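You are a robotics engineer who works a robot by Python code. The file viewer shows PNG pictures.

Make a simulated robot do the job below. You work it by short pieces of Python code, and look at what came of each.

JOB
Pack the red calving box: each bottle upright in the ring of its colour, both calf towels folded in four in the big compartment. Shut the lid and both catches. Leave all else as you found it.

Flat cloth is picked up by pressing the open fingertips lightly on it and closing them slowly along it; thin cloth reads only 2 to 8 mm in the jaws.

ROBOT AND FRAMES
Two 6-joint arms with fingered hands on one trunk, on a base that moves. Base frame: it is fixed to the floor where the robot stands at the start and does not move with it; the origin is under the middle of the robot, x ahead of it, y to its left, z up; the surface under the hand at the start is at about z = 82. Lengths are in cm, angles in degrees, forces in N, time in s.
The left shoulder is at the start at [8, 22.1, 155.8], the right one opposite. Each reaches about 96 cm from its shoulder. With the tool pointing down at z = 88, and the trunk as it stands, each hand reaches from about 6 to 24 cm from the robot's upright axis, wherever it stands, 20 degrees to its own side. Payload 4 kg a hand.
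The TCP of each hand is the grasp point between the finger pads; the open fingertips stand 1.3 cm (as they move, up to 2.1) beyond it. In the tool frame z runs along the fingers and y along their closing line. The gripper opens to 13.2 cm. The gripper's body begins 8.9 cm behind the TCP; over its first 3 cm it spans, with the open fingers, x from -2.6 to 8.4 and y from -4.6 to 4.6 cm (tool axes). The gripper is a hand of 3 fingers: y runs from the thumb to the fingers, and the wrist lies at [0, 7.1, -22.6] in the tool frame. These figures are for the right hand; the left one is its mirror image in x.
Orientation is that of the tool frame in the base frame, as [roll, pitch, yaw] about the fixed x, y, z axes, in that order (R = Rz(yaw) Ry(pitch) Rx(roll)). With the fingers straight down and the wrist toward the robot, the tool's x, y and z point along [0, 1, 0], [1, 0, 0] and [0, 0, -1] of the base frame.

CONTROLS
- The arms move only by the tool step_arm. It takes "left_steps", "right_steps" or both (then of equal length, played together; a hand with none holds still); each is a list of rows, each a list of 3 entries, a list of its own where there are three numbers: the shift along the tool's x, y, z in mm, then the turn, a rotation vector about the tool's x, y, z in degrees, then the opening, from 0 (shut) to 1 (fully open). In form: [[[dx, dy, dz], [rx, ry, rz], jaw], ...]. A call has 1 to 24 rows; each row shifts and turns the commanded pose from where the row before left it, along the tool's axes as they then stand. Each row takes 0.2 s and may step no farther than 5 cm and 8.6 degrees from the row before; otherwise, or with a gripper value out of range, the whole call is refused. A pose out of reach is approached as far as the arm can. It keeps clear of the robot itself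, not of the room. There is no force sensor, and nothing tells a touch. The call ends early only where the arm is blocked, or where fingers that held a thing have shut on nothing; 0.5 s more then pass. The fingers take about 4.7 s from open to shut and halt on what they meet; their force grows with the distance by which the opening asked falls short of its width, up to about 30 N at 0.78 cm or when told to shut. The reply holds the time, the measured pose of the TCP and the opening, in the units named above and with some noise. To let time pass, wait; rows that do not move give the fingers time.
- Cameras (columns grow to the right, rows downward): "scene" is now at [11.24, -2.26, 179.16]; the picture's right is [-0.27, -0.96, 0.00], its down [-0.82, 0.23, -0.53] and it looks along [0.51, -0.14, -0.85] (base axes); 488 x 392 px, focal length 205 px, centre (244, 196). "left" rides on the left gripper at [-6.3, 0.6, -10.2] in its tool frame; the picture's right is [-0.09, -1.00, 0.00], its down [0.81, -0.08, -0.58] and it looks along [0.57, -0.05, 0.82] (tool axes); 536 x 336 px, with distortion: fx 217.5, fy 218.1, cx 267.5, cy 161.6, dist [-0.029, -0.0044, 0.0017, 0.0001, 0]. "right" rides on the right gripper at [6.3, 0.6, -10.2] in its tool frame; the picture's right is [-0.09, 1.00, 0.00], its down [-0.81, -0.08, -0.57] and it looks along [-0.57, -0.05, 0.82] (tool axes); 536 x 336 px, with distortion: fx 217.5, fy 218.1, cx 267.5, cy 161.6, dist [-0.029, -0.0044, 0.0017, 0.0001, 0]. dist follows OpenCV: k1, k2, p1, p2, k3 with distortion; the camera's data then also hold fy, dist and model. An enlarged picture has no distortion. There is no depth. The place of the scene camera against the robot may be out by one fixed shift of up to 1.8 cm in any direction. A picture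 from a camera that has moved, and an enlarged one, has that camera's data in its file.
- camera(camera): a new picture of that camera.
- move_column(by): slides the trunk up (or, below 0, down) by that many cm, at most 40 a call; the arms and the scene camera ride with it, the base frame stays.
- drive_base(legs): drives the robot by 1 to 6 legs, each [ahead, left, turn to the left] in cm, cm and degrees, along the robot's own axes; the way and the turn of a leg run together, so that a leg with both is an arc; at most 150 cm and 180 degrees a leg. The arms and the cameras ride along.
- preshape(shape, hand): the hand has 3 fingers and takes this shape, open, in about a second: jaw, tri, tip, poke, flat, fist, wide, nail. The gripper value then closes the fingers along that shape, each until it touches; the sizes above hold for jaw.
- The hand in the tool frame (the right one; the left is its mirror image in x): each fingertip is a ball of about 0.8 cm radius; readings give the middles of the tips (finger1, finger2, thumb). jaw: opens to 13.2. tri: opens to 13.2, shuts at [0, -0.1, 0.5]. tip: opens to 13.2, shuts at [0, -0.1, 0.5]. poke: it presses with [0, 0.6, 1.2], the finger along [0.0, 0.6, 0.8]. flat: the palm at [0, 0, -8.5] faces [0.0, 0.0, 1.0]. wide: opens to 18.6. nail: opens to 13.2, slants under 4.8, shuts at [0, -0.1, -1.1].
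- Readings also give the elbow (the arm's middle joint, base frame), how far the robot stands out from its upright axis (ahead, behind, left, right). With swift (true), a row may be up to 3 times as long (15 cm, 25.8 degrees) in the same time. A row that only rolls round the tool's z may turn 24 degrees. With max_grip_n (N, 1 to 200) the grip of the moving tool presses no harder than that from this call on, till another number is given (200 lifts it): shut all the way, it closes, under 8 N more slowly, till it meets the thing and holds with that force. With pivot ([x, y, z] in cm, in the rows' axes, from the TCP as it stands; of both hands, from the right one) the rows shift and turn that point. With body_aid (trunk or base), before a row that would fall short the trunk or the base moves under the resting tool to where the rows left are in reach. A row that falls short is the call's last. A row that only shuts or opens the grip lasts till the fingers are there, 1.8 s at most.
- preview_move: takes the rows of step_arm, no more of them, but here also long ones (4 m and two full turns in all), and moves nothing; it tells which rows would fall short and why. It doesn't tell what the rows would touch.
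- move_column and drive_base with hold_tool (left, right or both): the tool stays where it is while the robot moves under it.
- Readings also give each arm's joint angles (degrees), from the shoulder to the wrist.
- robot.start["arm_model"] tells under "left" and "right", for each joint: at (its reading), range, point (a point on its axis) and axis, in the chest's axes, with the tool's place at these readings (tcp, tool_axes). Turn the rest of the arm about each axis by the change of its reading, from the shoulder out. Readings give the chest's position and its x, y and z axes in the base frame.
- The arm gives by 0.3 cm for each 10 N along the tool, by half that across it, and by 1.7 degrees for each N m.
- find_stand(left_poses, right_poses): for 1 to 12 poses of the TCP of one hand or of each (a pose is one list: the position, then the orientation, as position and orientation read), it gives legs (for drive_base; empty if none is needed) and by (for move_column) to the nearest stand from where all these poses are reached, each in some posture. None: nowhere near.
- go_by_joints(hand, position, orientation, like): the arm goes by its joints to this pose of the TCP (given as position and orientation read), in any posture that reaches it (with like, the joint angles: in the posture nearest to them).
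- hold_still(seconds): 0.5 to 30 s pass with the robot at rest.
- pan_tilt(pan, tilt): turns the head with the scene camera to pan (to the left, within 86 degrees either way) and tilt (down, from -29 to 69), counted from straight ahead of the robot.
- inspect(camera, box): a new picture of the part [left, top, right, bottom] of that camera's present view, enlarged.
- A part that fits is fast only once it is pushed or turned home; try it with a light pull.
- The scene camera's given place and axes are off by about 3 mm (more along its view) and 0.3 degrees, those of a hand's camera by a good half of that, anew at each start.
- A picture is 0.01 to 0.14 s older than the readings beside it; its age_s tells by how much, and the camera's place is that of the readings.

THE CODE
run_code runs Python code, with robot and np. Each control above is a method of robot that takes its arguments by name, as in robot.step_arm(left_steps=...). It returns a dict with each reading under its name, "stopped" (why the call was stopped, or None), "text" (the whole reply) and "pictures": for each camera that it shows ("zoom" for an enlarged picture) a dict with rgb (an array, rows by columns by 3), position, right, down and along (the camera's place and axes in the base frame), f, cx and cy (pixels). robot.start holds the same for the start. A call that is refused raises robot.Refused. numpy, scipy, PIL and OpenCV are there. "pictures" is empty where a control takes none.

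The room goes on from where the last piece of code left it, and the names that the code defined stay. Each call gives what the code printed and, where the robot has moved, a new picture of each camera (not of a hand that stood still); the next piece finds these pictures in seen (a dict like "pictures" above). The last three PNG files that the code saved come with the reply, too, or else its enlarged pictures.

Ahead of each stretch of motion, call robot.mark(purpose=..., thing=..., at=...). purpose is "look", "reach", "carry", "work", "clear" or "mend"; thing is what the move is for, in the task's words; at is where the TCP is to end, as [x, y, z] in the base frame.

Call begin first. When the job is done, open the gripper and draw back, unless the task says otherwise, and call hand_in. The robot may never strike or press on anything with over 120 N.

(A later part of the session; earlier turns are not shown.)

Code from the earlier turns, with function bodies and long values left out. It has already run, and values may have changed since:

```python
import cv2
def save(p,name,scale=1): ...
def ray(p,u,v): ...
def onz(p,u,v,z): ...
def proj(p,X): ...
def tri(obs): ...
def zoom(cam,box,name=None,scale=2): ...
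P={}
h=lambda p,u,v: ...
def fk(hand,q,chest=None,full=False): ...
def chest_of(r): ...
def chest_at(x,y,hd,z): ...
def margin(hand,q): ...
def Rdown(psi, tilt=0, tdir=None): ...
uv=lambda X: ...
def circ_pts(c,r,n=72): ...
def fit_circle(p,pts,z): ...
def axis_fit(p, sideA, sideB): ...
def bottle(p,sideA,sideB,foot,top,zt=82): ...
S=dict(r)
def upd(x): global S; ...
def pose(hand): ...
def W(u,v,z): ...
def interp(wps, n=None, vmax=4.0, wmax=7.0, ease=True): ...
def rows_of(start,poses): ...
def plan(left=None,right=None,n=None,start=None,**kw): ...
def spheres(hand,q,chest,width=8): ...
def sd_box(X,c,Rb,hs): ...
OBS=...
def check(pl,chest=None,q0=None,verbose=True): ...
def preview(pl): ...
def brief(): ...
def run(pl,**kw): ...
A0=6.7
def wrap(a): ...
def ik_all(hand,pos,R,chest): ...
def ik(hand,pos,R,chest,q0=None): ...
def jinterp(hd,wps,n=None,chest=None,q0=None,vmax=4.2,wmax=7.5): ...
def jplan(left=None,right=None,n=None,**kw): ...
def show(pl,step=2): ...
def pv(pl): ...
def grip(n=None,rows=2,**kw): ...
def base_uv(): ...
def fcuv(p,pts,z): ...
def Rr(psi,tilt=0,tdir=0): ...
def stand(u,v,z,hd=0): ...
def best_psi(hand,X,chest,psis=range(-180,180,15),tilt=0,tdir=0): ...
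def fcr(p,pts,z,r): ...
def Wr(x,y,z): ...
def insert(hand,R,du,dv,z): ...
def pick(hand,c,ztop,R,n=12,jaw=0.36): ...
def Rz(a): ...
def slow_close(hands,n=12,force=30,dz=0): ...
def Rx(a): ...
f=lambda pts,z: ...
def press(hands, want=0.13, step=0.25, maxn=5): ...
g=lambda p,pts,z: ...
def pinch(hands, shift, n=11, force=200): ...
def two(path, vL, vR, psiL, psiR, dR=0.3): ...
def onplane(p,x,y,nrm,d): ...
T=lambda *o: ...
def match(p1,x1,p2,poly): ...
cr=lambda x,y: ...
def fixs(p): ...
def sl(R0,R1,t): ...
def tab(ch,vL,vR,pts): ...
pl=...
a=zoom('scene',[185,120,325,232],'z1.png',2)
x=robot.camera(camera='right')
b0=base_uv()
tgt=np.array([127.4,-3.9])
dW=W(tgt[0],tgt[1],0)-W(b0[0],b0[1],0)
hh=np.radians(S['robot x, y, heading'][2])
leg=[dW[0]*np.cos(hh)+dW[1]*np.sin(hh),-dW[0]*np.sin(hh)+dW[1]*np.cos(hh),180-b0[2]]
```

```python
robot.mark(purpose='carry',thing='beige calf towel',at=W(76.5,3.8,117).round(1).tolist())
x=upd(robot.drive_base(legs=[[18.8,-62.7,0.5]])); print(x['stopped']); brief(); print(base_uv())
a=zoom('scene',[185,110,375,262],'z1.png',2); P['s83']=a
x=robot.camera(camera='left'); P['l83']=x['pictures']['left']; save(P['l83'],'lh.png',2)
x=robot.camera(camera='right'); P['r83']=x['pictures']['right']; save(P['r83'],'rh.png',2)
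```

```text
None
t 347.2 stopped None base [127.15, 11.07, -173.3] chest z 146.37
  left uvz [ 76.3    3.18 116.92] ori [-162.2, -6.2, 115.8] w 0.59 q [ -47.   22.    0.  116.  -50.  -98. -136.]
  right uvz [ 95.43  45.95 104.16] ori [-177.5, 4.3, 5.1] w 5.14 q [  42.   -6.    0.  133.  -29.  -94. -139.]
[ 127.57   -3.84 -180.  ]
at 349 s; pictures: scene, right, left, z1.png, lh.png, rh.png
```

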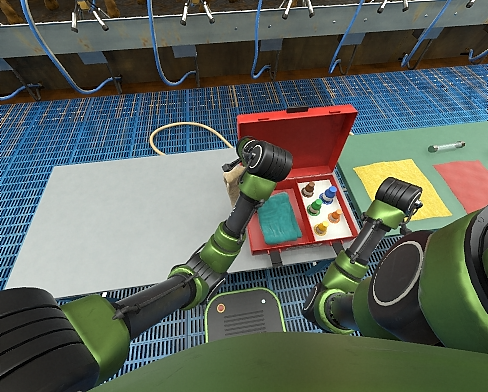

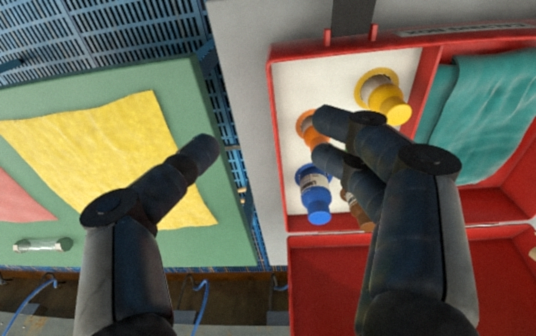

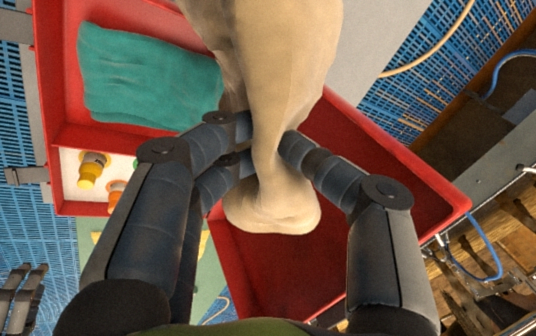

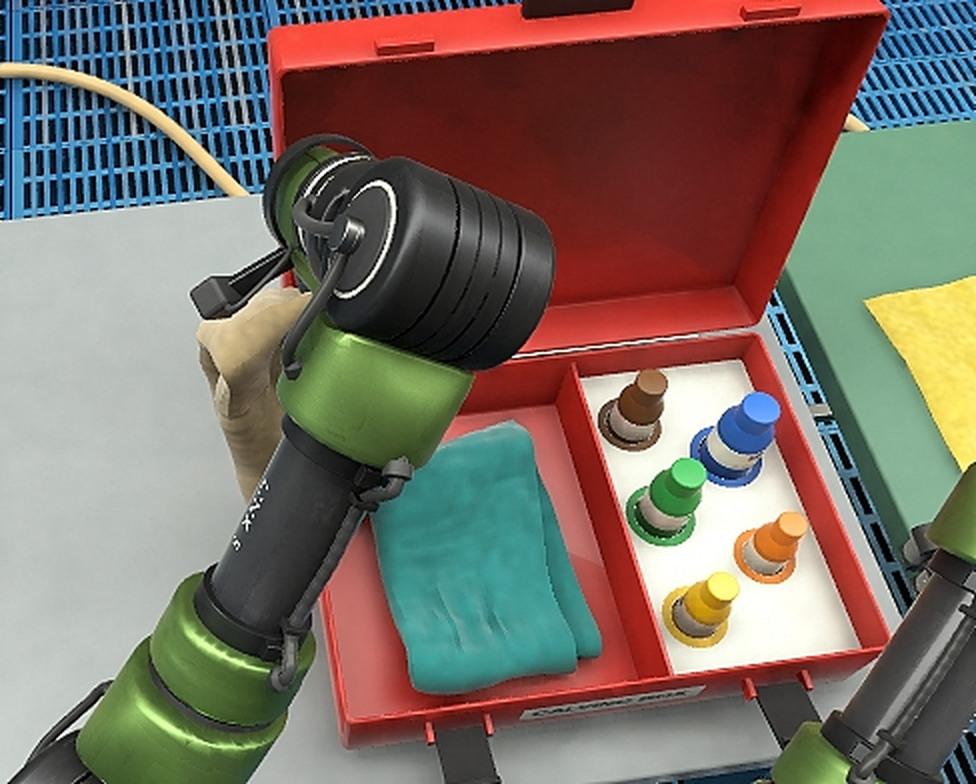

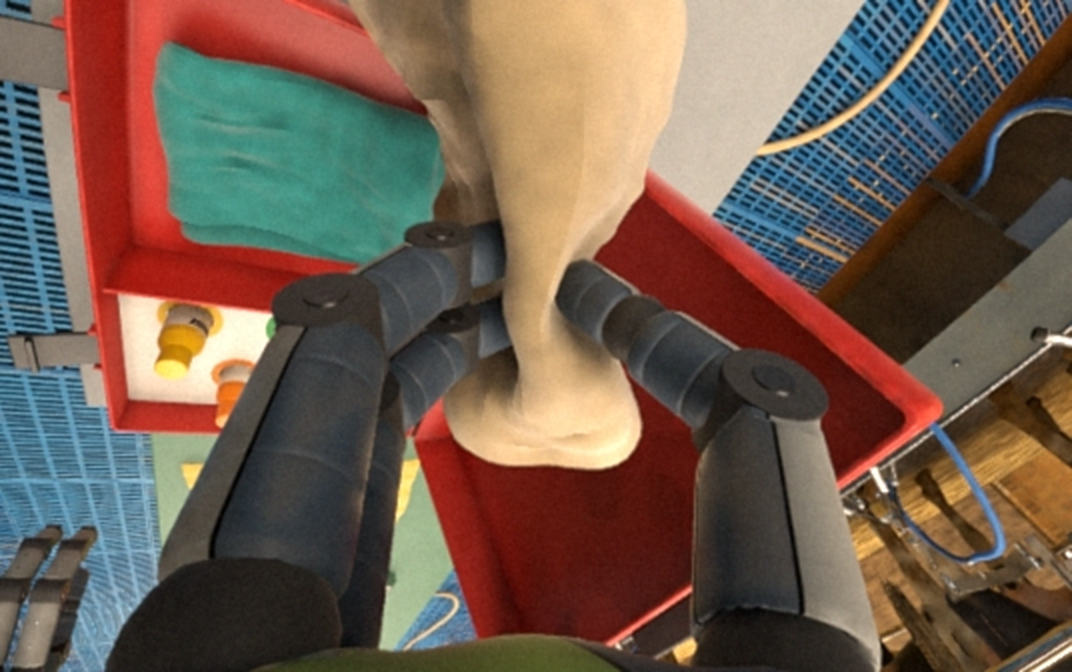

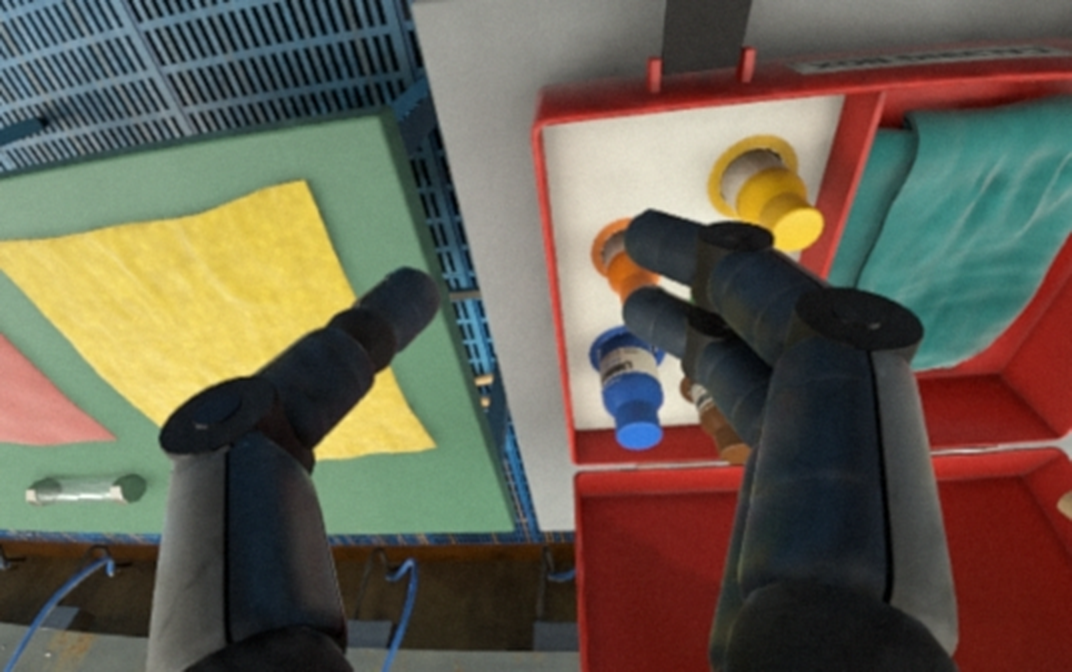

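```python
pl=plan(left=[(W(73.5,11,116),Rr(-171,19,0),0),(W(71.2,16,113.5),Rr(-179,20,0),0),(W(70.7,16.2,109.5),Rr(-180,20,0),0)],vmax=2.4,wmax=4); check(pl)
if pv(pl):
    robot.mark(purpose='carry',thing='beige calf towel',at=W(88.6,16.2,88.3).round(1).tolist())
    run(pl)
brief()
a=zoom('scene',[215,120,365,240],'z1.png',2); P['s84']=a
x=robot.camera(camera='left'); P['l84']=x['pictures']['left']; save(P['l84'],'lh.png',2)
P['r84']=zoom('right',[376,90,536,250],'rh.png',2)
```

```text
left 9 rows ikerr 0.00 margin 19 jump 5 q [ -51.   31.    0.   86.  -44.  -75. -134.] {'table': (24.6, 'elbow', 0), 'box': (20.3, 'hand(0, 2.4, -4.5)', 8), 'lid': (6.0, 'hand(0, -2.4, -4.5)', 8)}
preview ok
left err [-0.08  0.17 -0.1 ] 0.1 deg
t 351.9 stopped None base [127.14, 11.09, -173.3] chest z 146.37
  left uvz [ 70.62  16.37 109.4 ] ori [-160.1, 0.0, 96.7] w 0.58 q [ -51.   30.    0.   87.  -44.  -75. -135.]
  right uvz [ 95.37  46.18 104.05] ori [-177.6, 4.2, 5.1] w 5.14 q [  42.   -6.    0.  133.  -29.  -94. -139.]
at 353 s; pictures: scene, left, z1.png, lh.png, rh.png
```

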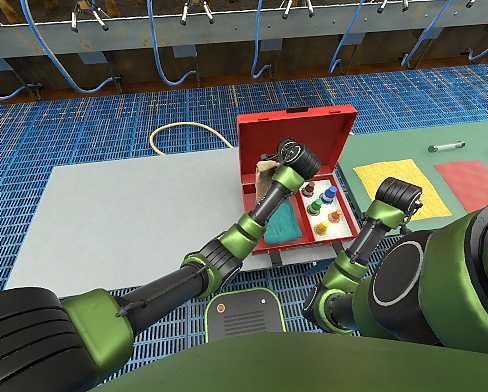

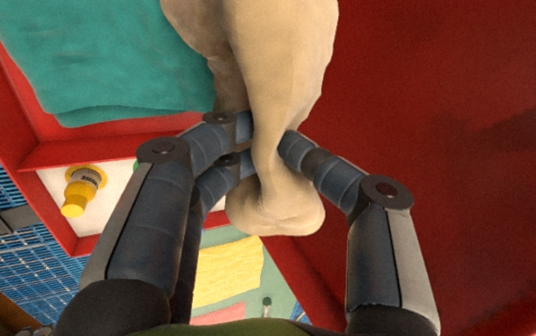

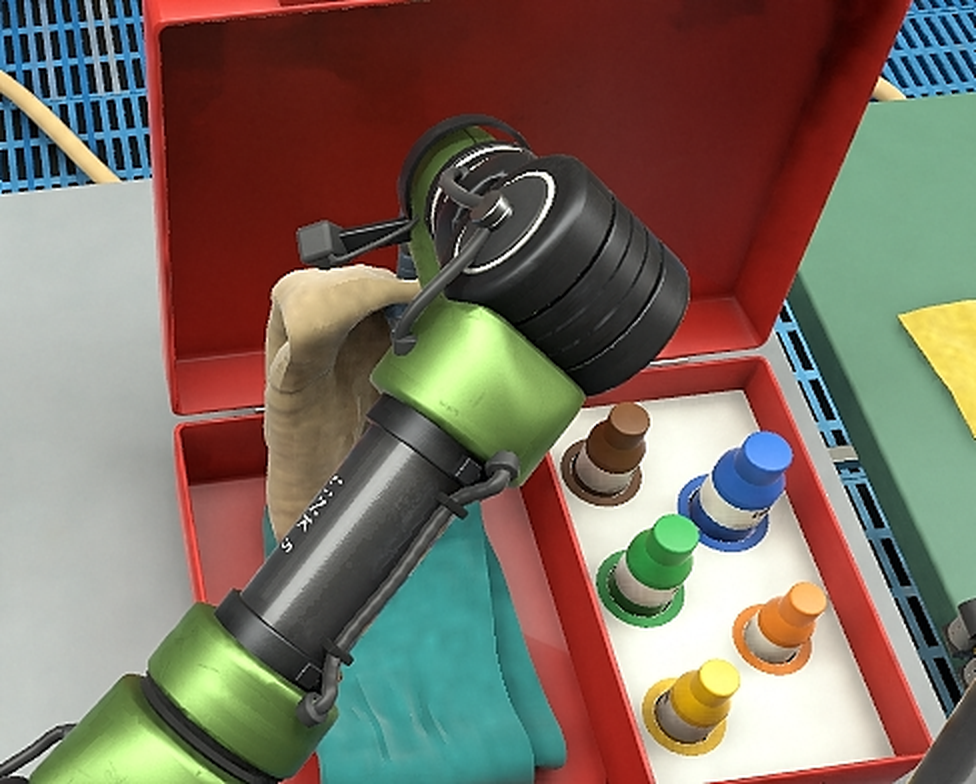

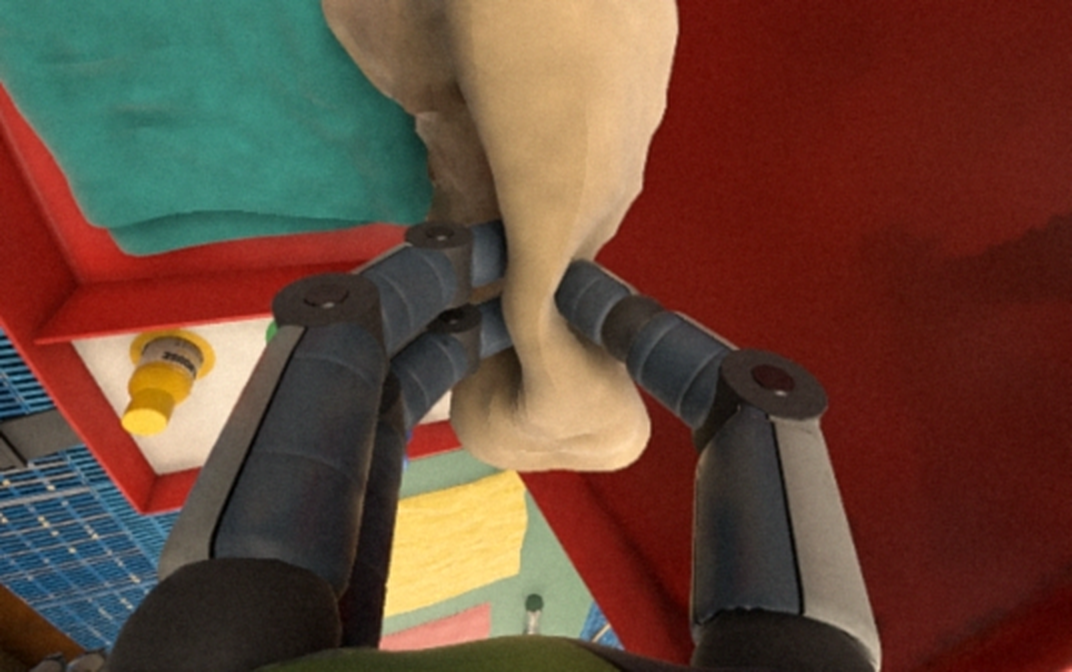

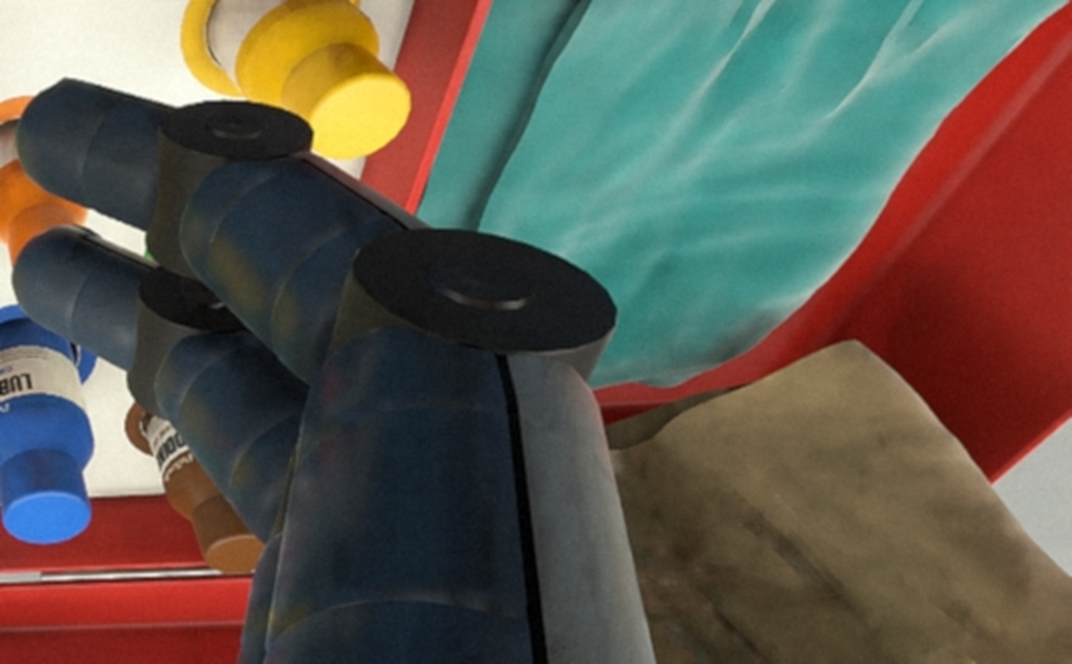

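```python
for z in (86,87,88,89,90): 
    a=P['s84']
    print(z,uv(onz(P['r84'],858/2,341/2,z)).round(1),uv(onz(P['r84'],615/2,448/2,z)).round(1),f([(275,535)],z),g(P['l84'],[(208,60),(215,108),(165,5)],z))
```

```text
86 [73.3  6.3 86. ] [67.  13.1 86. ] [[73.2, 8.9]] [[70.9, 16.4], [70.2, 23.4], [75.5, 10.4]]
87 [74.4  7.7 87. ] [68.2 14.3 87. ] [[73.7, 8.8]] [[71.0, 16.2], [70.4, 23.0], [75.5, 10.4]]
88 [75.4  9.1 88. ] [69.5 15.4 88. ] [[74.2, 8.6]] [[71.1, 16.0], [70.5, 22.6], [75.5, 10.4]]
89 [76.5 10.5 89. ] [70.8 16.6 89. ] [[74.8, 8.5]] [[71.2, 15.8], [70.6, 22.2], [75.4, 10.4]]
90 [77.5 11.9 90. ] [72.1 17.7 90. ] [[75.3, 8.3]] [[71.4, 15.6], [70.8, 21.8], [75.4, 10.4]]
at 353 s; pictures: none, as the robot has not moved
```

```python
path=[(69.4,107.4,-194,20),(70.5,106,-195,20),(74,104.6,-191,20),(78.6,100.6,-185,21),(84.2,94.9,-181,22),(89.0,89.2,-180,22)]
pl=plan(left=[(W(u,16.3,z),Rr(ps,t_,0),0) for u,z,ps,t_ in path],vmax=2.2,wmax=4); check(pl); pv(pl)
def wallclr(pl,hd='left'):
    wall=(W(96,25.2,86.3),OBS['box'][1],np.array([0.3,22,4])); q=np.array(S[hd+'_joint angles'],float); best=(99,)
    for i,(p,R,j) in enumerate(pl[hd][1]):
        q,e=ik(hd,p,R,chest_of(S),q)
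        for nm,c_,rad in spheres(hd,q,chest_of(S),j*13.2):
            d_=sd_box(c_,*wall)-rad
            if d_<best[0]: best=(round(float(d_),1),nm,i)
    return best
print(wallclr(pl))
```

```text
left 17 rows ikerr 0.00 margin 24 jump 5 q [ -70.   11.    0.   81.  -60.  -73. -101.] {'table': (7.6, 'hand(0, 2.4, -4.5)', 16), 'box': (-0.1, 'hand(0, 2.4, -4.5)', 16), 'lid': (4.4, 'hand(0, -2.4, -4.5)', 3)}
preview ok
(1.2, 'hand(0, 2.4, -4.5)', 16)
at 353 s; pictures: scene
```

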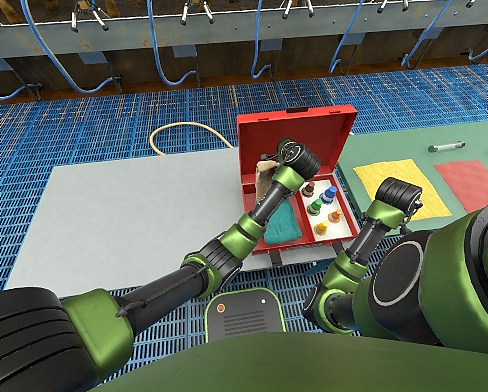

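```python
run(pl); brief()
a=zoom('scene',[225,150,355,254],'z1.png',2); P['s85']=a
x=robot.camera(camera='left'); P['l85']=x['pictures']['left']; save(P['l85'],'lh.png',2)
P['r85']=zoom('right',[376,20,536,200],'rh.png',2)
```

```text
left err [-0.03 -0.09 -0.01] 0.4 deg
t 357.3 stopped None base [127.14, 11.09, -173.3] chest z 146.37
  left uvz [88.97 16.21 89.19] ori [-158.1, 0.2, 96.4] w 0.54 q [ -70.   10.    0.   82.  -60.  -73. -102.]
  right uvz [ 95.36  46.17 104.05] ori [-177.6, 4.2, 5.1] w 5.14 q [  42.   -5.    0.  133.  -29.  -94. -139.]
at 357 s; pictures: scene, left, z1.png, lh.png, rh.png
```

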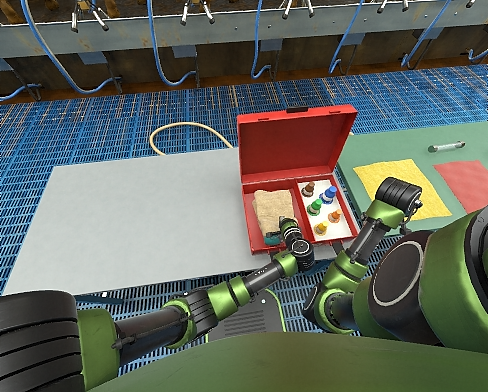

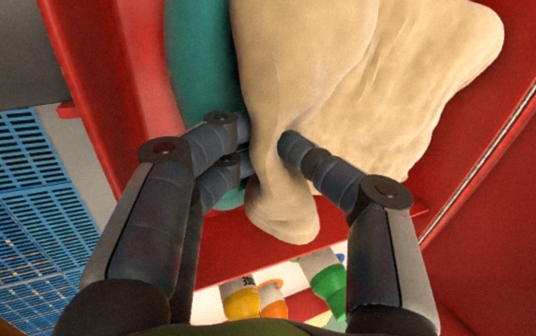

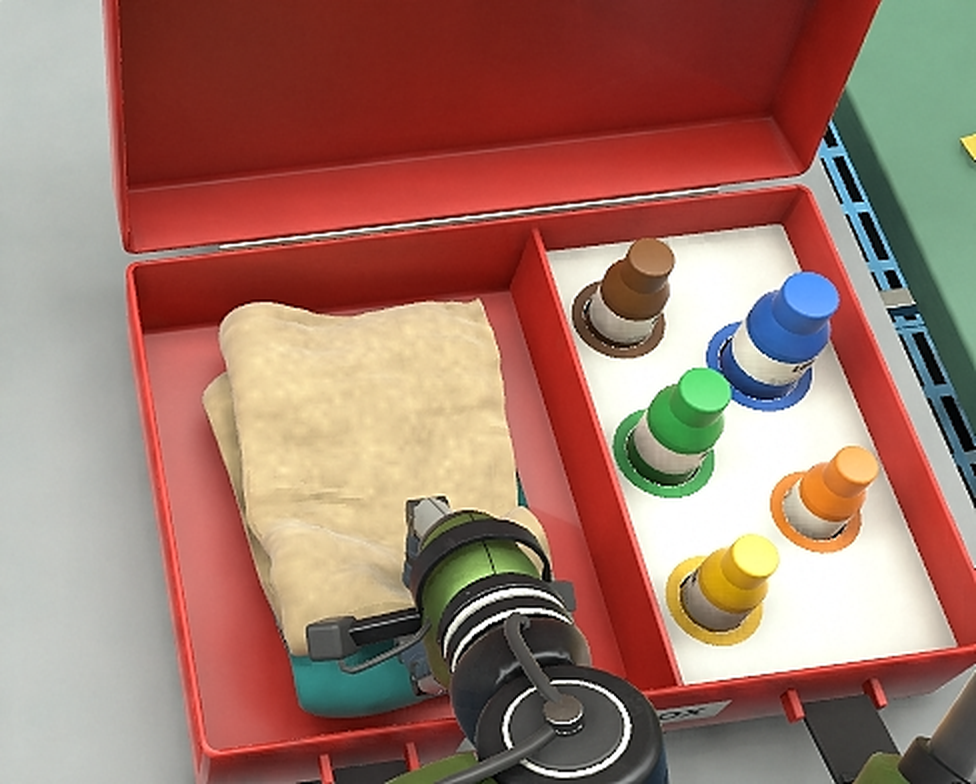

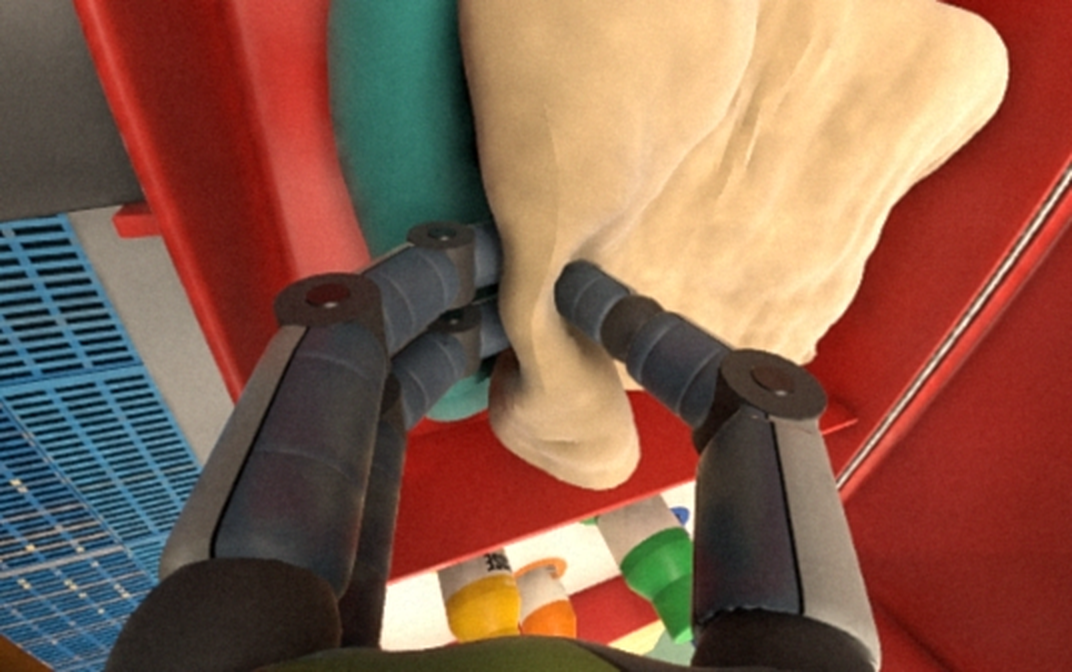

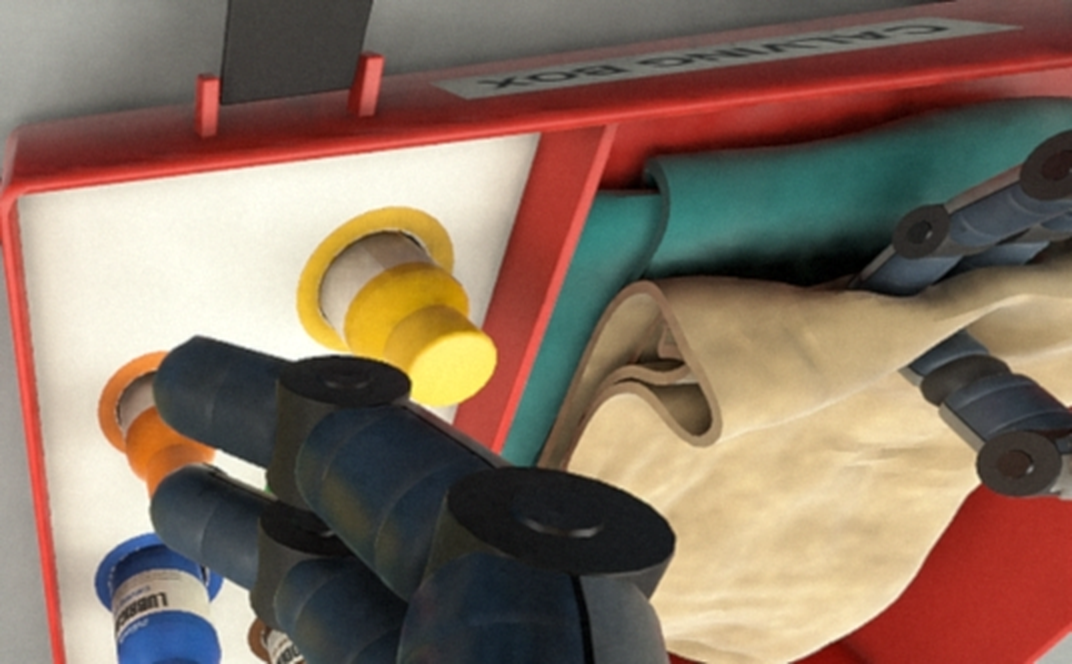

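```python
a=P['s85']
print(f([(250,302),(350,315),(480,300),(205,400),(228,375),(300,655),(520,510)],85.3))
a=zoom('scene',[243,182,298,226],'z1.png',2); P['s86']=a
P['l86']=zoom('left',[376,0,536,120],'lh.png',2)
```

```text
[[66.5, 10.6], [68.3, 16.8], [68.4, 25.3], [73.1, 6.6], [71.6, 8.3], [90.0, 9.4], [83.0, 24.0]]
at 357 s; pictures: z1.png, lh.png
```

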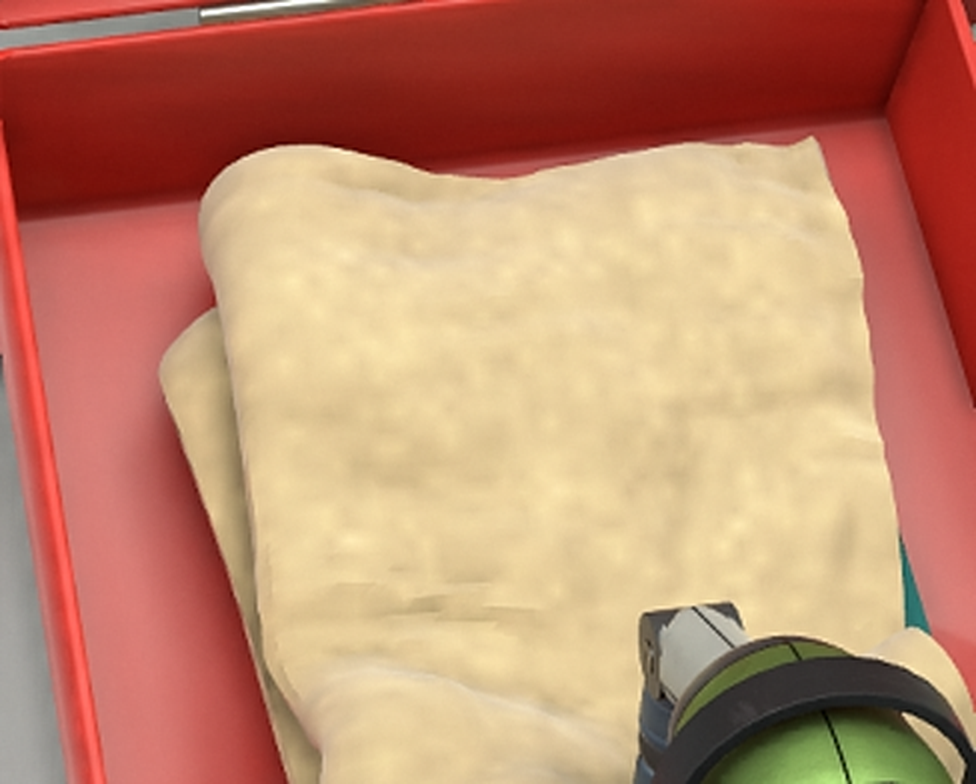

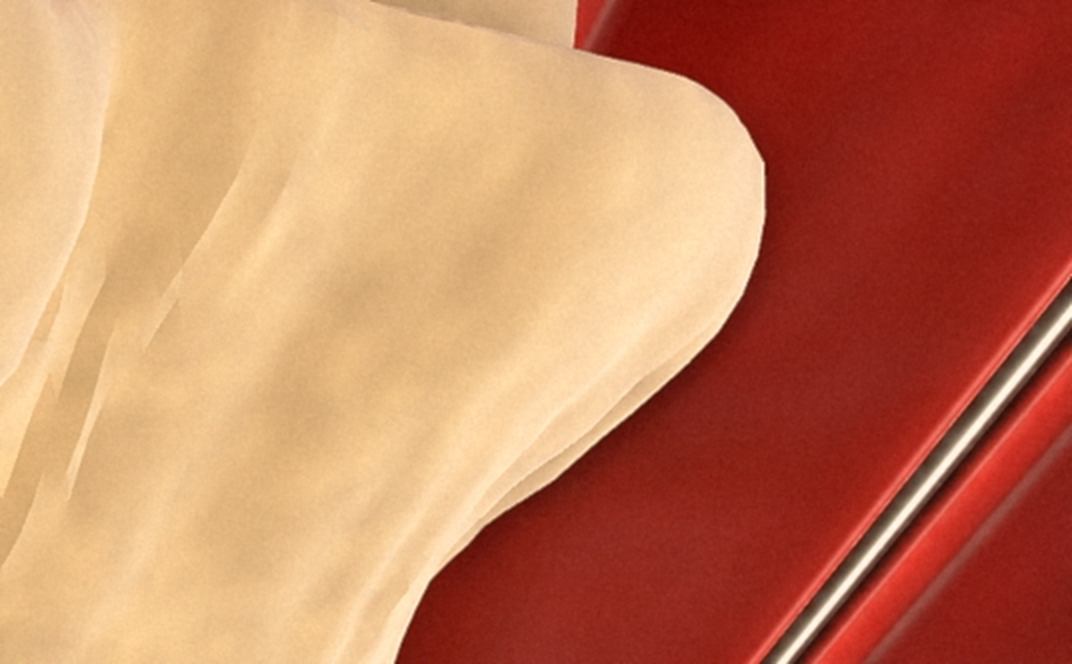

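```python
s86=fixs(P['s86']); l86=P['l86']
print('top far-left',T(h(s86,285,147),h(l86,765,200)),T(h(s86,240,160),h(l86,745,125)))
print('dip',T(h(s86,480,180),h(l86,430,580)))
print('far right',T(h(s86,812,138),h(P['l85'],815,355)))
print('low corner',T(h(s86,215,308),h(l86,577,48)),T(h(s86,162,370),h(l86,577,-60)))
# heights along the rays of the lower corner
for z in (84,86,88): a=P['s86']; print(z,f([(162,370),(215,308),(290,146),(200,210)],z))
```

```text
top far-left ([68.4, 9.9, 87.8], [0.83, 0.83]) ([68.0, 8.9, 86.9], [0.78, 0.78])
dip ([69.0, 15.8, 86.4], [0.12, 0.12])
far right ([69.1, 24.9, 86.7], [0.09, 0.09])
low corner ([71.8, 7.9, 85.9], [0.45, 0.45]) ([73.3, 6.6, 86.0], [0.11, 0.11])
84 [[72.3, 6.7], [70.6, 8.4], [65.8, 11.3], [67.5, 8.5]]
86 [[73.3, 6.5], [71.7, 8.1], [67.0, 11.0], [68.7, 8.2]]
88 [[74.3, 6.2], [72.8, 7.9], [68.2, 10.6], [69.8, 8.0]]
at 357 s; pictures: none, as the robot has not moved
```

```python
def toolpt(p,hd,x,y,xp):
    pp,RR=pose(hd); o_=np.array(p['position']); X=onz(p,x,y,o_[2]-10); d_=X-o_
    ot=RR.T@(o_-pp); dt=RR.T@d_; s_=(xp-ot[0])/dt[0]; return (ot+s_*dt).round(1)
p=P['l85']
print('closed finger k1,k2',toolpt(p,'left',220,118.5,-2.1),toolpt(p,'left',163.5,147.5,-2.2),' thumb k2',toolpt(p,'left',387,189,-1.0))
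print('k2 rim',toolpt(p,'left',138,150,-2.2),toolpt(p,'left',190,147,-2.2),'k1 rim',toolpt(p,'left',203,119,-2.1),toolpt(p,'left',237,118,-2.1))
p=P['r83']
print('0.4 finger k1,k2',toolpt(p,'right',368,118,2.1),toolpt(p,'right',430,159,2.2),' thumb k2',toolpt(p,'right',110,208,1.0))
```

```text
closed finger k1,k2 [-2.1  2.4 -1.2] [-2.2  3.8 -4.1]  thumb k2 [-1.  -4.5 -4. ]
k2 rim [-2.2  4.5 -4.3] [-2.2  2.9 -3.9] k1 rim [-2.1  3.1 -1.4] [-2.1  1.7 -1. ]
0.4 finger k1,k2 [ 2.1  4.5 -1.6] [ 2.2  5.1 -4.9]  thumb k2 [ 1.  -5.7 -4.8]
at 357 s; pictures: none, as the robot has not moved
```

```python
a=zoom('scene',[265,90,335,146],'z1.png',2); P['s87']=a
b_=zoom('scene',[310,230,360,270],'z2.png',2); P['s88']=b_
print([k for k in P])
```

```text
['s0', 'l0', 'r0', 's0a', 's0b', 'l0a', 's1', 's1a', 's1b', 'l0b', 's1c', 's2', 's2a', 's2b', 's2c', 's2d', 'r0a', 'r0b', 'l0c', 'l1', 'r1', 'l1f', 'r1f', 's3', 'l1b', 's3a', 'r1b', 'l2', 'r2', 'l3f', 'l3', 's4', 'l4', 'l5', 's5', 's5a', 's6', 'r6f', 'l6f', 'r6a', 'r6b', 's6a', 'r7', 'r7b', 'r8', 's9', 'l9f', 's9a', 's9b', 'l9a', 'l10', 'l10f', 'l11', 'l12', 'l12f', 'l13', 'l14', 'l15', 'l16', 'l16f', 'l17', 'l18', 'l19', 'l20', 'l21', 'l22', 's23', 'l23f', 'r23f', 'l23a', 'r23a', 'l24', 'r24', 'l25', 'r25', 'l26', 'r26', 'r27', 'r28', 'r29', 'r30', 's31', 's32', 's33', 'l33f', 'r33f', 'l33', 'r33', 'l34', 'r34', 'l35', 'r35', 's36', 's37', 's38', 's39', 'l40', 'r40', 's41', 's42', 's43', 'l44', 'r44', 'l45', 'r45', 's46', 's47', 's48', 'l49', 's49', 's50', 'r50', 's51', 's52', 's53', 's53b', 's54', 'l54f', 'r54f', 'l54', 's54b', 'r54', 'l55', 'l55b', 'r55', 'l56', 'l57', 'r58', 's58', 's59', 'r59f', 'r60', 's60', 'l60', 'r60b', 'r61', 's61', 'r61b', 'r62', 'r63', 's64', 's65', 's66', 's67', 'r70', 's70', 'r71', 'r72', 's73', 'l73',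 'r73', 's74', 's75', 'l75', 'r75', 'S75', 's76', 'l76', 'r76', 's77', 's78', 'l78', 'r78', 's79', 'l79', 'r79', 's80', 'l80', 's81', 'l81', 's82', 'l82', 'r82', 's83', 'l83', 'r83', 's84', 'l84', 'r84', 's85', 'l85', 'r85', 's86', 'l86', 's87', 's88']
at 357 s; pictures: z1.png, z2.png
```

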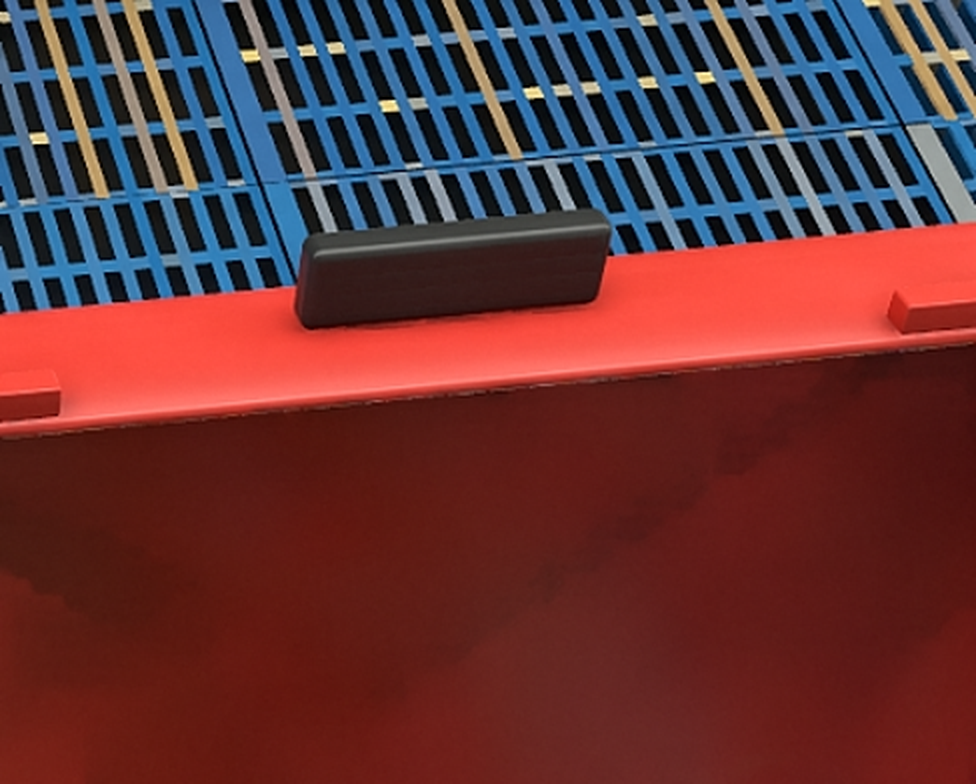

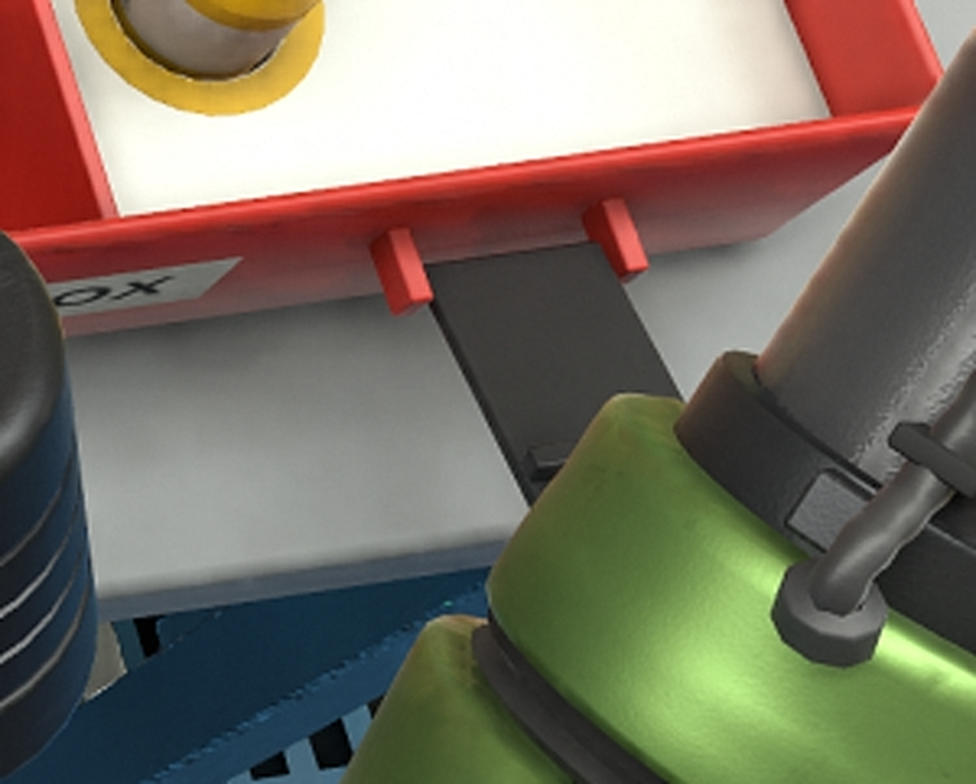

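```python
def ray(p,x,y):
    o_=np.array(p['position'],float); X=onz(p,x,y,o_[2]-10) ; d_=X-o_; d_/=np.linalg.norm(d_)
    if d_@np.array(p['along'])<0: d_=-d_
    return o_,d_
def uvf(X):
    c0,s0=np.cos(np.radians(A0)),np.sin(np.radians(A0)); return np.array([X[0]*c0+X[1]*s0,-X[0]*s0+X[1]*c0,X[2]])
def onv(p,x,y,v):
    o_,d_=ray(p,x,y); o_=uvf(o_); d_=uvf(d_); return (o_+d_*(v-o_[1])/d_[1]).round(1)
def onu(p,x,y,u):
    o_,d_=ray(p,x,y); o_=uvf(o_); d_=uvf(d_); return (o_+d_*(u-o_[0])/d_[0]).round(1)
def lineuz(obs):
    # a line along v seen from several cameras: least-squares (u,z)
    A_=[];b2=[]
    for p,x,y in obs:
        o_,d_=ray(p,x,y); o_=uvf(o_); d_=uvf(d_); n_=np.array([-d_[2],d_[0]]); n_/=np.linalg.norm(n_); A_.append(n_); b2.append(n_@o_[[0,2]])
    s_=np.linalg.lstsq(np.array(A_),np.array(b2),rcond=None)[0]; return s_.round(2),(np.array(A_)@s_-b2).round(2)
s85=fixs(P['s85']); s83=fixs(P['s83']); s87=fixs(P['s87']); l85=P['l85']; l83=P['l83']; r83=P['r83']
print('hinge',lineuz([h(s85,225,247),h(s85,715,188),h(l85,850,470),h(l85,1060,190),h(r83,640,467),h(r83,1000,449)]))
print('lid rim TL corner',T(h(s83,283,72),h(l83,935,415)))
print('box front rim',lineuz([h(s85,230,752),h(s85,900,662),h(l85,85,10),h(l85,235,385),h(r83,600,113),h(r83,1000,84)]))
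print(uv(np.array(s87['position'])))
S75=fixs(P['S75'])
print('tab TL',T(h(s87,314,252),h(S75,890,186)),'tab TR',T(h(s87,610,225),h(S75,933,184)))
print('rim TL',T(h(s83,283,72),h(S75,808,212)),'outer TL',T(h(s83,270,28),h(S75,793,198)))
```

```text
Traceback (most recent call last):
  File "code151", line 3, in ray
    o_=np.array(p['position'],float); X=onz(p,x,y,o_[2]-10) ; d_=X-o_; d_/=np.linalg.norm(d_)
                                        ~~~^^^^^^^^^^^^^^^^
  File "code2", line 17, in onz
    o,d=ray(p,u,v); return o+d*(z-o[2])/d[2]
        ~~~^^^^^^^
  File "code151", line 3, in ray
    o_=np.array(p['position'],float); X=onz(p,x,y,o_[2]-10) ; d_=X-o_; d_/=np.linalg.norm(d_)
                                        ~~~^^^^^^^^^^^^^^^^
  File "code2", line 17, in onz
    o,d=ray(p,u,v); return o+d*(z-o[2])/d[2]
        ~~~^^^^^^^
RecursionError: maximum recursion depth exceeded
at 357 s; pictures: none, as the robot has not moved
```

```python
def ray(p,u,v):
    if 'dist' in p and p.get('dist') is not None:
        K=np.array([[p['f'],0,p['cx']],[0,p.get('fy',p['f']),p['cy']],[0,0,1]])
        x,y=cv2.undistortPoints(np.array([[[u,v]]],float),K,np.array(p['dist'],float))[0,0]
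    else:
        x=(u-p['cx'])/p['f']; y=(v-p['cy'])/p.get('fy',p['f'])
    d=x*np.array(p['right'])+y*np.array(p['down'])+np.array(p['along'])
    return np.array(p['position'],float),d/np.linalg.norm(d)
s85=fixs(P['s85']); s83=fixs(P['s83']); s87=fixs(P['s87']); l85=P['l85']; l83=P['l83']; r83=P['r83']
print('hinge',lineuz([h(s85,225,247),h(s85,715,188),h(l85,850,470),h(l85,1060,190),h(r83,640,467),h(r83,1000,449)]))
print('lid rim TL corner',T(h(s83,283,72),h(l83,935,415)))
print('box front rim',lineuz([h(s85,230,752),h(s85,900,662),h(l85,85,10),h(l85,235,385),h(r83,600,113),h(r83,1000,84)]))
print(uv(np.array(s87['position'])))
S75=fixs(P['S75'])
print('tab TL',T(h(s87,314,252),h(S75,890,186)),'tab TR',T(h(s87,610,225),h(S75,933,184)))
print('rim TL',T(h(s83,283,72),h(S75,808,212)),'outer TL',T(h(s83,270,28),h(S75,793,198)))
```

```text
hinge (array([65.53, 90.81]), array([-0.08,  0.  , -0.08, -0.04,  0.05,  0.14]))
lid rim TL corner ([60.6, 2.7, 121.2], [0.61, 0.61])
box front rim (array([96.24, 90.26]), array([ 0.05, -0.15, -0.03,  0.04, -0.16,  0.25]))
[116.87  -3.12 169.48]
tab TL ([54.7, 21.5, 120.8], [0.06, 0.06]) tab TR ([56.0, 28.9, 121.6], [0.24, 0.24])
rim TL ([58.4, 3.5, 119.4], [0.23, 0.23]) outer TL ([53.7, 3.2, 119.2], [0.13, 0.13])
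at 357 s; pictures: none, as the robot has not moved
```

```python
HG=np.array([65.55,90.7])
def lidc(p,x,y,r=None,n=None,ang=99.7):
    e_=np.array([np.cos(np.radians(ang)),np.sin(np.radians(ang))]); n_=np.array([-e_[1],e_[0]])
    o_,d_=ray(p,x,y); o_=uvf(o_); d_=uvf(d_); o2=o_[[0,2]]-HG; d2=d_[[0,2]]
    s_=(r-o2@e_)/(d2@e_) if r is not None else (n-o2@n_)/(d2@n_)
    X=o2+s_*d2; return dict(r=round(float(X@e_),2),n=round(float(X@n_),2),v=round(float(o_[1]+s_*d_[1]),2))
for nm,xy in (('rim',(450,388)),('rim2',(900,347)),('outer',(150,300)),('outer2',(800,238)),('tab base L',(312,328)),('tab base R',(597,301)),('lip R base',(905,334)),('lip L base',(58,417))):
    print(nm,lidc(*h(s87,*xy),r=30.7))
for nm,xy in (('tab top L',(316,254)),('tab top R',(611,226))):
    n0=lidc(*h(s87,312,328),r=30.7)['n']; print(nm,lidc(*h(s87,*xy),n=n0))
r0=lidc(*h(s87,316,254),n=n0)['r']
print('tab back',lidc(*h(s87,308,236),r=r0),lidc(*h(s87,600,209),r=r0))
n1=lidc(*h(s87,905,334),r=30.7)['n']; r1=lidc(*h(s87,908,308),n=n1); print('lip top',r1,lidc(*h(s87,895,290),r=r1['r']))
print('lips',[lidc(*h(s83,*xy),r=30.7) for xy in ((378,55),(435,50),(745,21),(800,16))])
print('lid corners',lidc(*h(s83,283,72),r=30.7),lidc(*h(s83,885,10),r=30.7))
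```

```text
rim {'r': 30.7, 'n': 0.05, 'v': 23.62}
rim2 {'r': 30.7, 'n': -0.08, 'v': 35.36}
outer {'r': 30.7, 'n': 5.66, 'v': 17.26}
outer2 {'r': 30.7, 'n': 5.7, 'v': 34.99}
tab base L {'r': 30.7, 'n': 3.51, 'v': 21.02}
tab base R {'r': 30.7, 'n': 3.51, 'v': 28.64}
lip R base {'r': 30.7, 'n': 0.51, 'v': 35.73}
lip L base {'r': 30.7, 'n': 0.46, 'v': 13.66}
tab top L {'r': 32.7, 'n': 3.51, 'v': 20.84}
tab top R {'r': 32.71, 'n': 3.51, 'v': 28.56}
tab back {'r': 32.7, 'n': 4.44, 'v': 20.89} {'r': 32.7, 'n': 4.43, 'v': 28.59}
lip top {'r': 31.41, 'n': 0.51, 'v': 35.59} {'r': 31.41, 'n': 1.42, 'v': 35.63}
lips [{'r': 30.7, 'n': 0.73, 'v': 9.89}, {'r': 30.7, 'n': 0.67, 'v': 13.81}, {'r': 30.7, 'n': 0.56, 'v': 35.71}, {'r': 30.7, 'n': 0.52, 'v': 39.68}]
lid corners {'r': 30.7, 'n': -0.23, 'v': 3.27} {'r': 30.7, 'n': 0.24, 'v': 45.76}
at 357 s; pictures: none, as the robot has not moved
```

```python
Uv=W(1,0,0)-W(0,0,0); Vv=W(0,1,0)-W(0,0,0); Zv=np.array([0,0,1.])
def lidpose(th,rel,lam,ysign,r=32.3,n=3.98,v=24.8):
    # th lid angle; rel lean of the hand toward the lid's inner side; lam: fingers lean toward +v; ysign +1: fingers on the inner (lower) face
    t_=np.radians(th); e_=np.cos(t_)*Uv+np.sin(t_)*Zv; n_=-np.sin(t_)*Uv+np.cos(t_)*Zv
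    pos=W(HG[0],v,HG[1])+r*e_+n*n_
    a_=np.radians(rel); back=np.cos(a_)*e_-np.sin(a_)*n_; inner=-np.cos(a_)*n_-np.sin(a_)*e_
    z_=-back*np.cos(np.radians(lam))+Vv*np.sin(np.radians(lam)); y_=ysign*inner; x_=np.cross(y_,z_)
    return pos,np.stack([x_,y_,z_],1)
ths=[99.7,80,60,40,20,0]
res=[]
for hd in ('left','right'):
  for ys in (1,-1):
    for lam in ((0,15,30,45) if hd=='left' else (0,-15,-30,-45)):
      best=[]
      for bu in (128,134,140,146):
        for bv in (-12,-4,4,12,20,25,30,38,46,54,62):
          for cz in (146.4,):
            ch=stand(bu,bv,cz); q=None; mg=99; er=0; jump=0; Q=[]
            for th in ths:
                pos,R_=lidpose(th,-15+27*th/99.7,lam,ys); q2,e=ik(hd,pos,R_,ch,q)
                if q is not None: jump=max(jump,np.abs(q2-q).max())
                q=q2; mg=min(mg,margin(hd,q)); er=max(er,e); Q.append(q)
            if er<0.01 and jump<70: best.append((round(mg),bu,bv,round(jump),Q[0].round(0).tolist(),Q[-1].round(0).tolist()))
      best.sort(reverse=True); print(hd,ys,lam,best[:2])
```

```text
left 1 0 [(19, 134, 12, 52, [-29.0, 71.0, 0.0, 35.0, -21.0, -70.0, -150.0], [-83.0, 0.0, 0.0, 69.0, -116.0, -93.0, -69.0]), (14, 128, 12, 37, [-32.0, 58.0, 0.0, 62.0, -21.0, -83.0, -152.0], [-93.0, -0.0, 0.0, 70.0, -113.0, -101.0, -73.0])]
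left 1 15 [(22, 134, 12, 44, [-25.0, 63.0, 0.0, 51.0, -6.0, -70.0, -150.0], [-80.0, -8.0, 0.0, 78.0, -122.0, -80.0, -58.0]), (21, 134, 4, 60, [-31.0, 76.0, 0.0, 23.0, -12.0, -57.0, -141.0], [-82.0, 4.0, 0.0, 65.0, -121.0, -82.0, -58.0])]
left 1 30 [(29, 134, 4, 46, [-27.0, 64.0, 0.0, 44.0, 3.0, -58.0, -143.0], [-77.0, -3.0, 0.0, 72.0, -131.0, -69.0, -43.0]), (19, 134, 12, 58, [-21.0, 57.0, 0.0, 59.0, 8.0, -67.0, -148.0], [-73.0, -15.0, 0.0, 83.0, -134.0, -67.0, -40.0])]
left 1 45 [(24, 128, -4, 48, [-32.0, 54.0, 0.0, 59.0, 8.0, -54.0, -133.0], [-83.0, 2.0, 0.0, 64.0, -138.0, -68.0, -32.0]), (23, 128, 4, 58, [-26.0, 47.0, 0.0, 72.0, 13.0, -62.0, -138.0], [-80.0, -10.0, 0.0, 77.0, -140.0, -66.0, -31.0])]
left -1 0 [(-46, 128, 62, 64, [12.0, 74.0, 0.0, 30.0, -12.0, -141.0, -19.0], [83.0, -35.0, 0.0, 121.0, 35.0, -83.0, -87.0]), (-46, 128, 30, 66, [-13.0, 76.0, 0.0, 26.0, 12.0, -138.0, 20.0], [-84.0, -33.0, 0.0, 120.0, -35.0, -84.0, 87.0])]
left -1 15 [(-38, 128, 25, 65, [-13.0, 75.0, 0.0, 28.0, 28.0, -135.0, 21.0], [-81.0, -34.0, 0.0, 120.0, -33.0, -70.0, 75.0]), (-41, 128, 30, 59, [-9.0, 70.0, 0.0, 36.0, 27.0, -141.0, 19.0], [-77.0, -42.0, 0.0, 123.0, -33.0, -64.0, 74.0])]
left -1 30 [(-28, 128, 20, 64, [-12.0, 73.0, 0.0, 26.0, 41.0, -129.0, 19.0], [-73.0, -34.0, 0.0, 119.0, -24.0, -55.0, 55.0]), (-31, 128, 25, 58, [-9.0, 69.0, 0.0, 35.0, 42.0, -135.0, 19.0], [-66.0, -41.0, 0.0, 122.0, -21.0, -48.0, 49.0])]
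left -1 45 [(-22, 128, 20, 60, [-9.0, 68.0, 0.0, 31.0, 53.0, -128.0, 14.0], [-53.0, -38.0, 0.0, 119.0, 4.0, -41.0, 11.0]), (-25, 128, 25, 57, [-5.0, 66.0, 0.0, 36.0, 54.0, -133.0, 14.0], [-35.0, -43.0, 0.0, 121.0, 21.0, -42.0, -16.0])]
right 1 0 [(20, 134, 38, 54, [-30.0, 72.0, 0.0, 32.0, -21.0, -68.0, -149.0], [-83.0, 1.0, 0.0, 68.0, -115.0, -93.0, -69.0]), (14, 128, 38, 38, [-33.0, 59.0, 0.0, 60.0, -21.0, -83.0, -152.0], [-93.0, 1.0, 0.0, 68.0, -113.0, -101.0, -72.0])]
right 1 -15 [(23, 134, 38, 45, [-26.0, 64.0, 0.0, 49.0, -7.0, -69.0, -149.0], [-81.0, -7.0, 0.0, 77.0, -122.0, -80.0, -58.0]), (16, 128, 54, 58, [-39.0, 77.0, 0.0, 21.0, -19.0, -58.0, -131.0], [-91.0, 21.0, 0.0, 40.0, -117.0, -93.0, -55.0])]
right 1 -30 [(29, 134, 46, 47, [-28.0, 65.0, 0.0, 42.0, 2.0, -57.0, -142.0], [-78.0, -2.0, 0.0, 71.0, -131.0, -70.0, -43.0]), (19, 134, 38, 56, [-21.0, 57.0, 0.0, 58.0, 7.0, -66.0, -148.0], [-74.0, -14.0, 0.0, 82.0, -134.0, -67.0, -40.0])]
right 1 -45 [(24, 128, 54, 48, [-32.0, 55.0, 0.0, 57.0, 7.0, -53.0, -132.0], [-83.0, 3.0, 0.0, 63.0, -138.0, -68.0, -32.0]), (24, 128, 46, 57, [-26.0, 48.0, 0.0, 71.0, 13.0, -61.0, -137.0], [-81.0, -9.0, 0.0, 76.0, -139.0, -66.0, -31.0])]
right -1 0 [(-45, 128, 20, 68, [-14.0, 77.0, 0.0, 23.0, 13.0, -137.0, 21.0], [-84.0, -32.0, 0.0, 119.0, -35.0, -84.0, 87.0]), (-47, 128, -12, 62, [12.0, 73.0, 0.0, 31.0, -12.0, -141.0, -18.0], [83.0, -36.0, 0.0, 121.0, 35.0, -82.0, -87.0])]
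right -1 -15 [(-37, 128, 25, 66, [-13.0, 76.0, 0.0, 26.0, 28.0, -134.0, 21.0], [-81.0, -33.0, 0.0, 120.0, -33.0, -71.0, 75.0]), (-40, 128, 20, 59, [-9.0, 71.0, 0.0, 35.0, 27.0, -140.0, 20.0], [-78.0, -41.0, 0.0, 123.0, -33.0, -65.0, 74.0])]
right -1 -30 [(-27, 128, 30, 66, [-13.0, 74.0, 0.0, 24.0, 40.0, -128.0, 18.0], [-74.0, -33.0, 0.0, 118.0, -25.0, -56.0, 56.0]), (-31, 128, 25, 59, [-9.0, 70.0, 0.0, 34.0, 42.0, -134.0, 19.0], [-67.0, -40.0, 0.0, 122.0, -22.0, -50.0, 50.0])]
right -1 -45 [(-21, 128, 30, 61, [-9.0, 69.0, 0.0, 29.0, 53.0, -127.0, 14.0], [-55.0, -37.0, 0.0, 119.0, 2.0, -42.0, 13.0]), (-25, 128, 25, 57, [-5.0, 66.0, 0.0, 35.0, 54.0, -132.0, 14.0], [-38.0, -42.0, 0.0, 121.0, 18.0, -41.0, -11.0])]
at 357 s; pictures: none, as the robot has not moved
```

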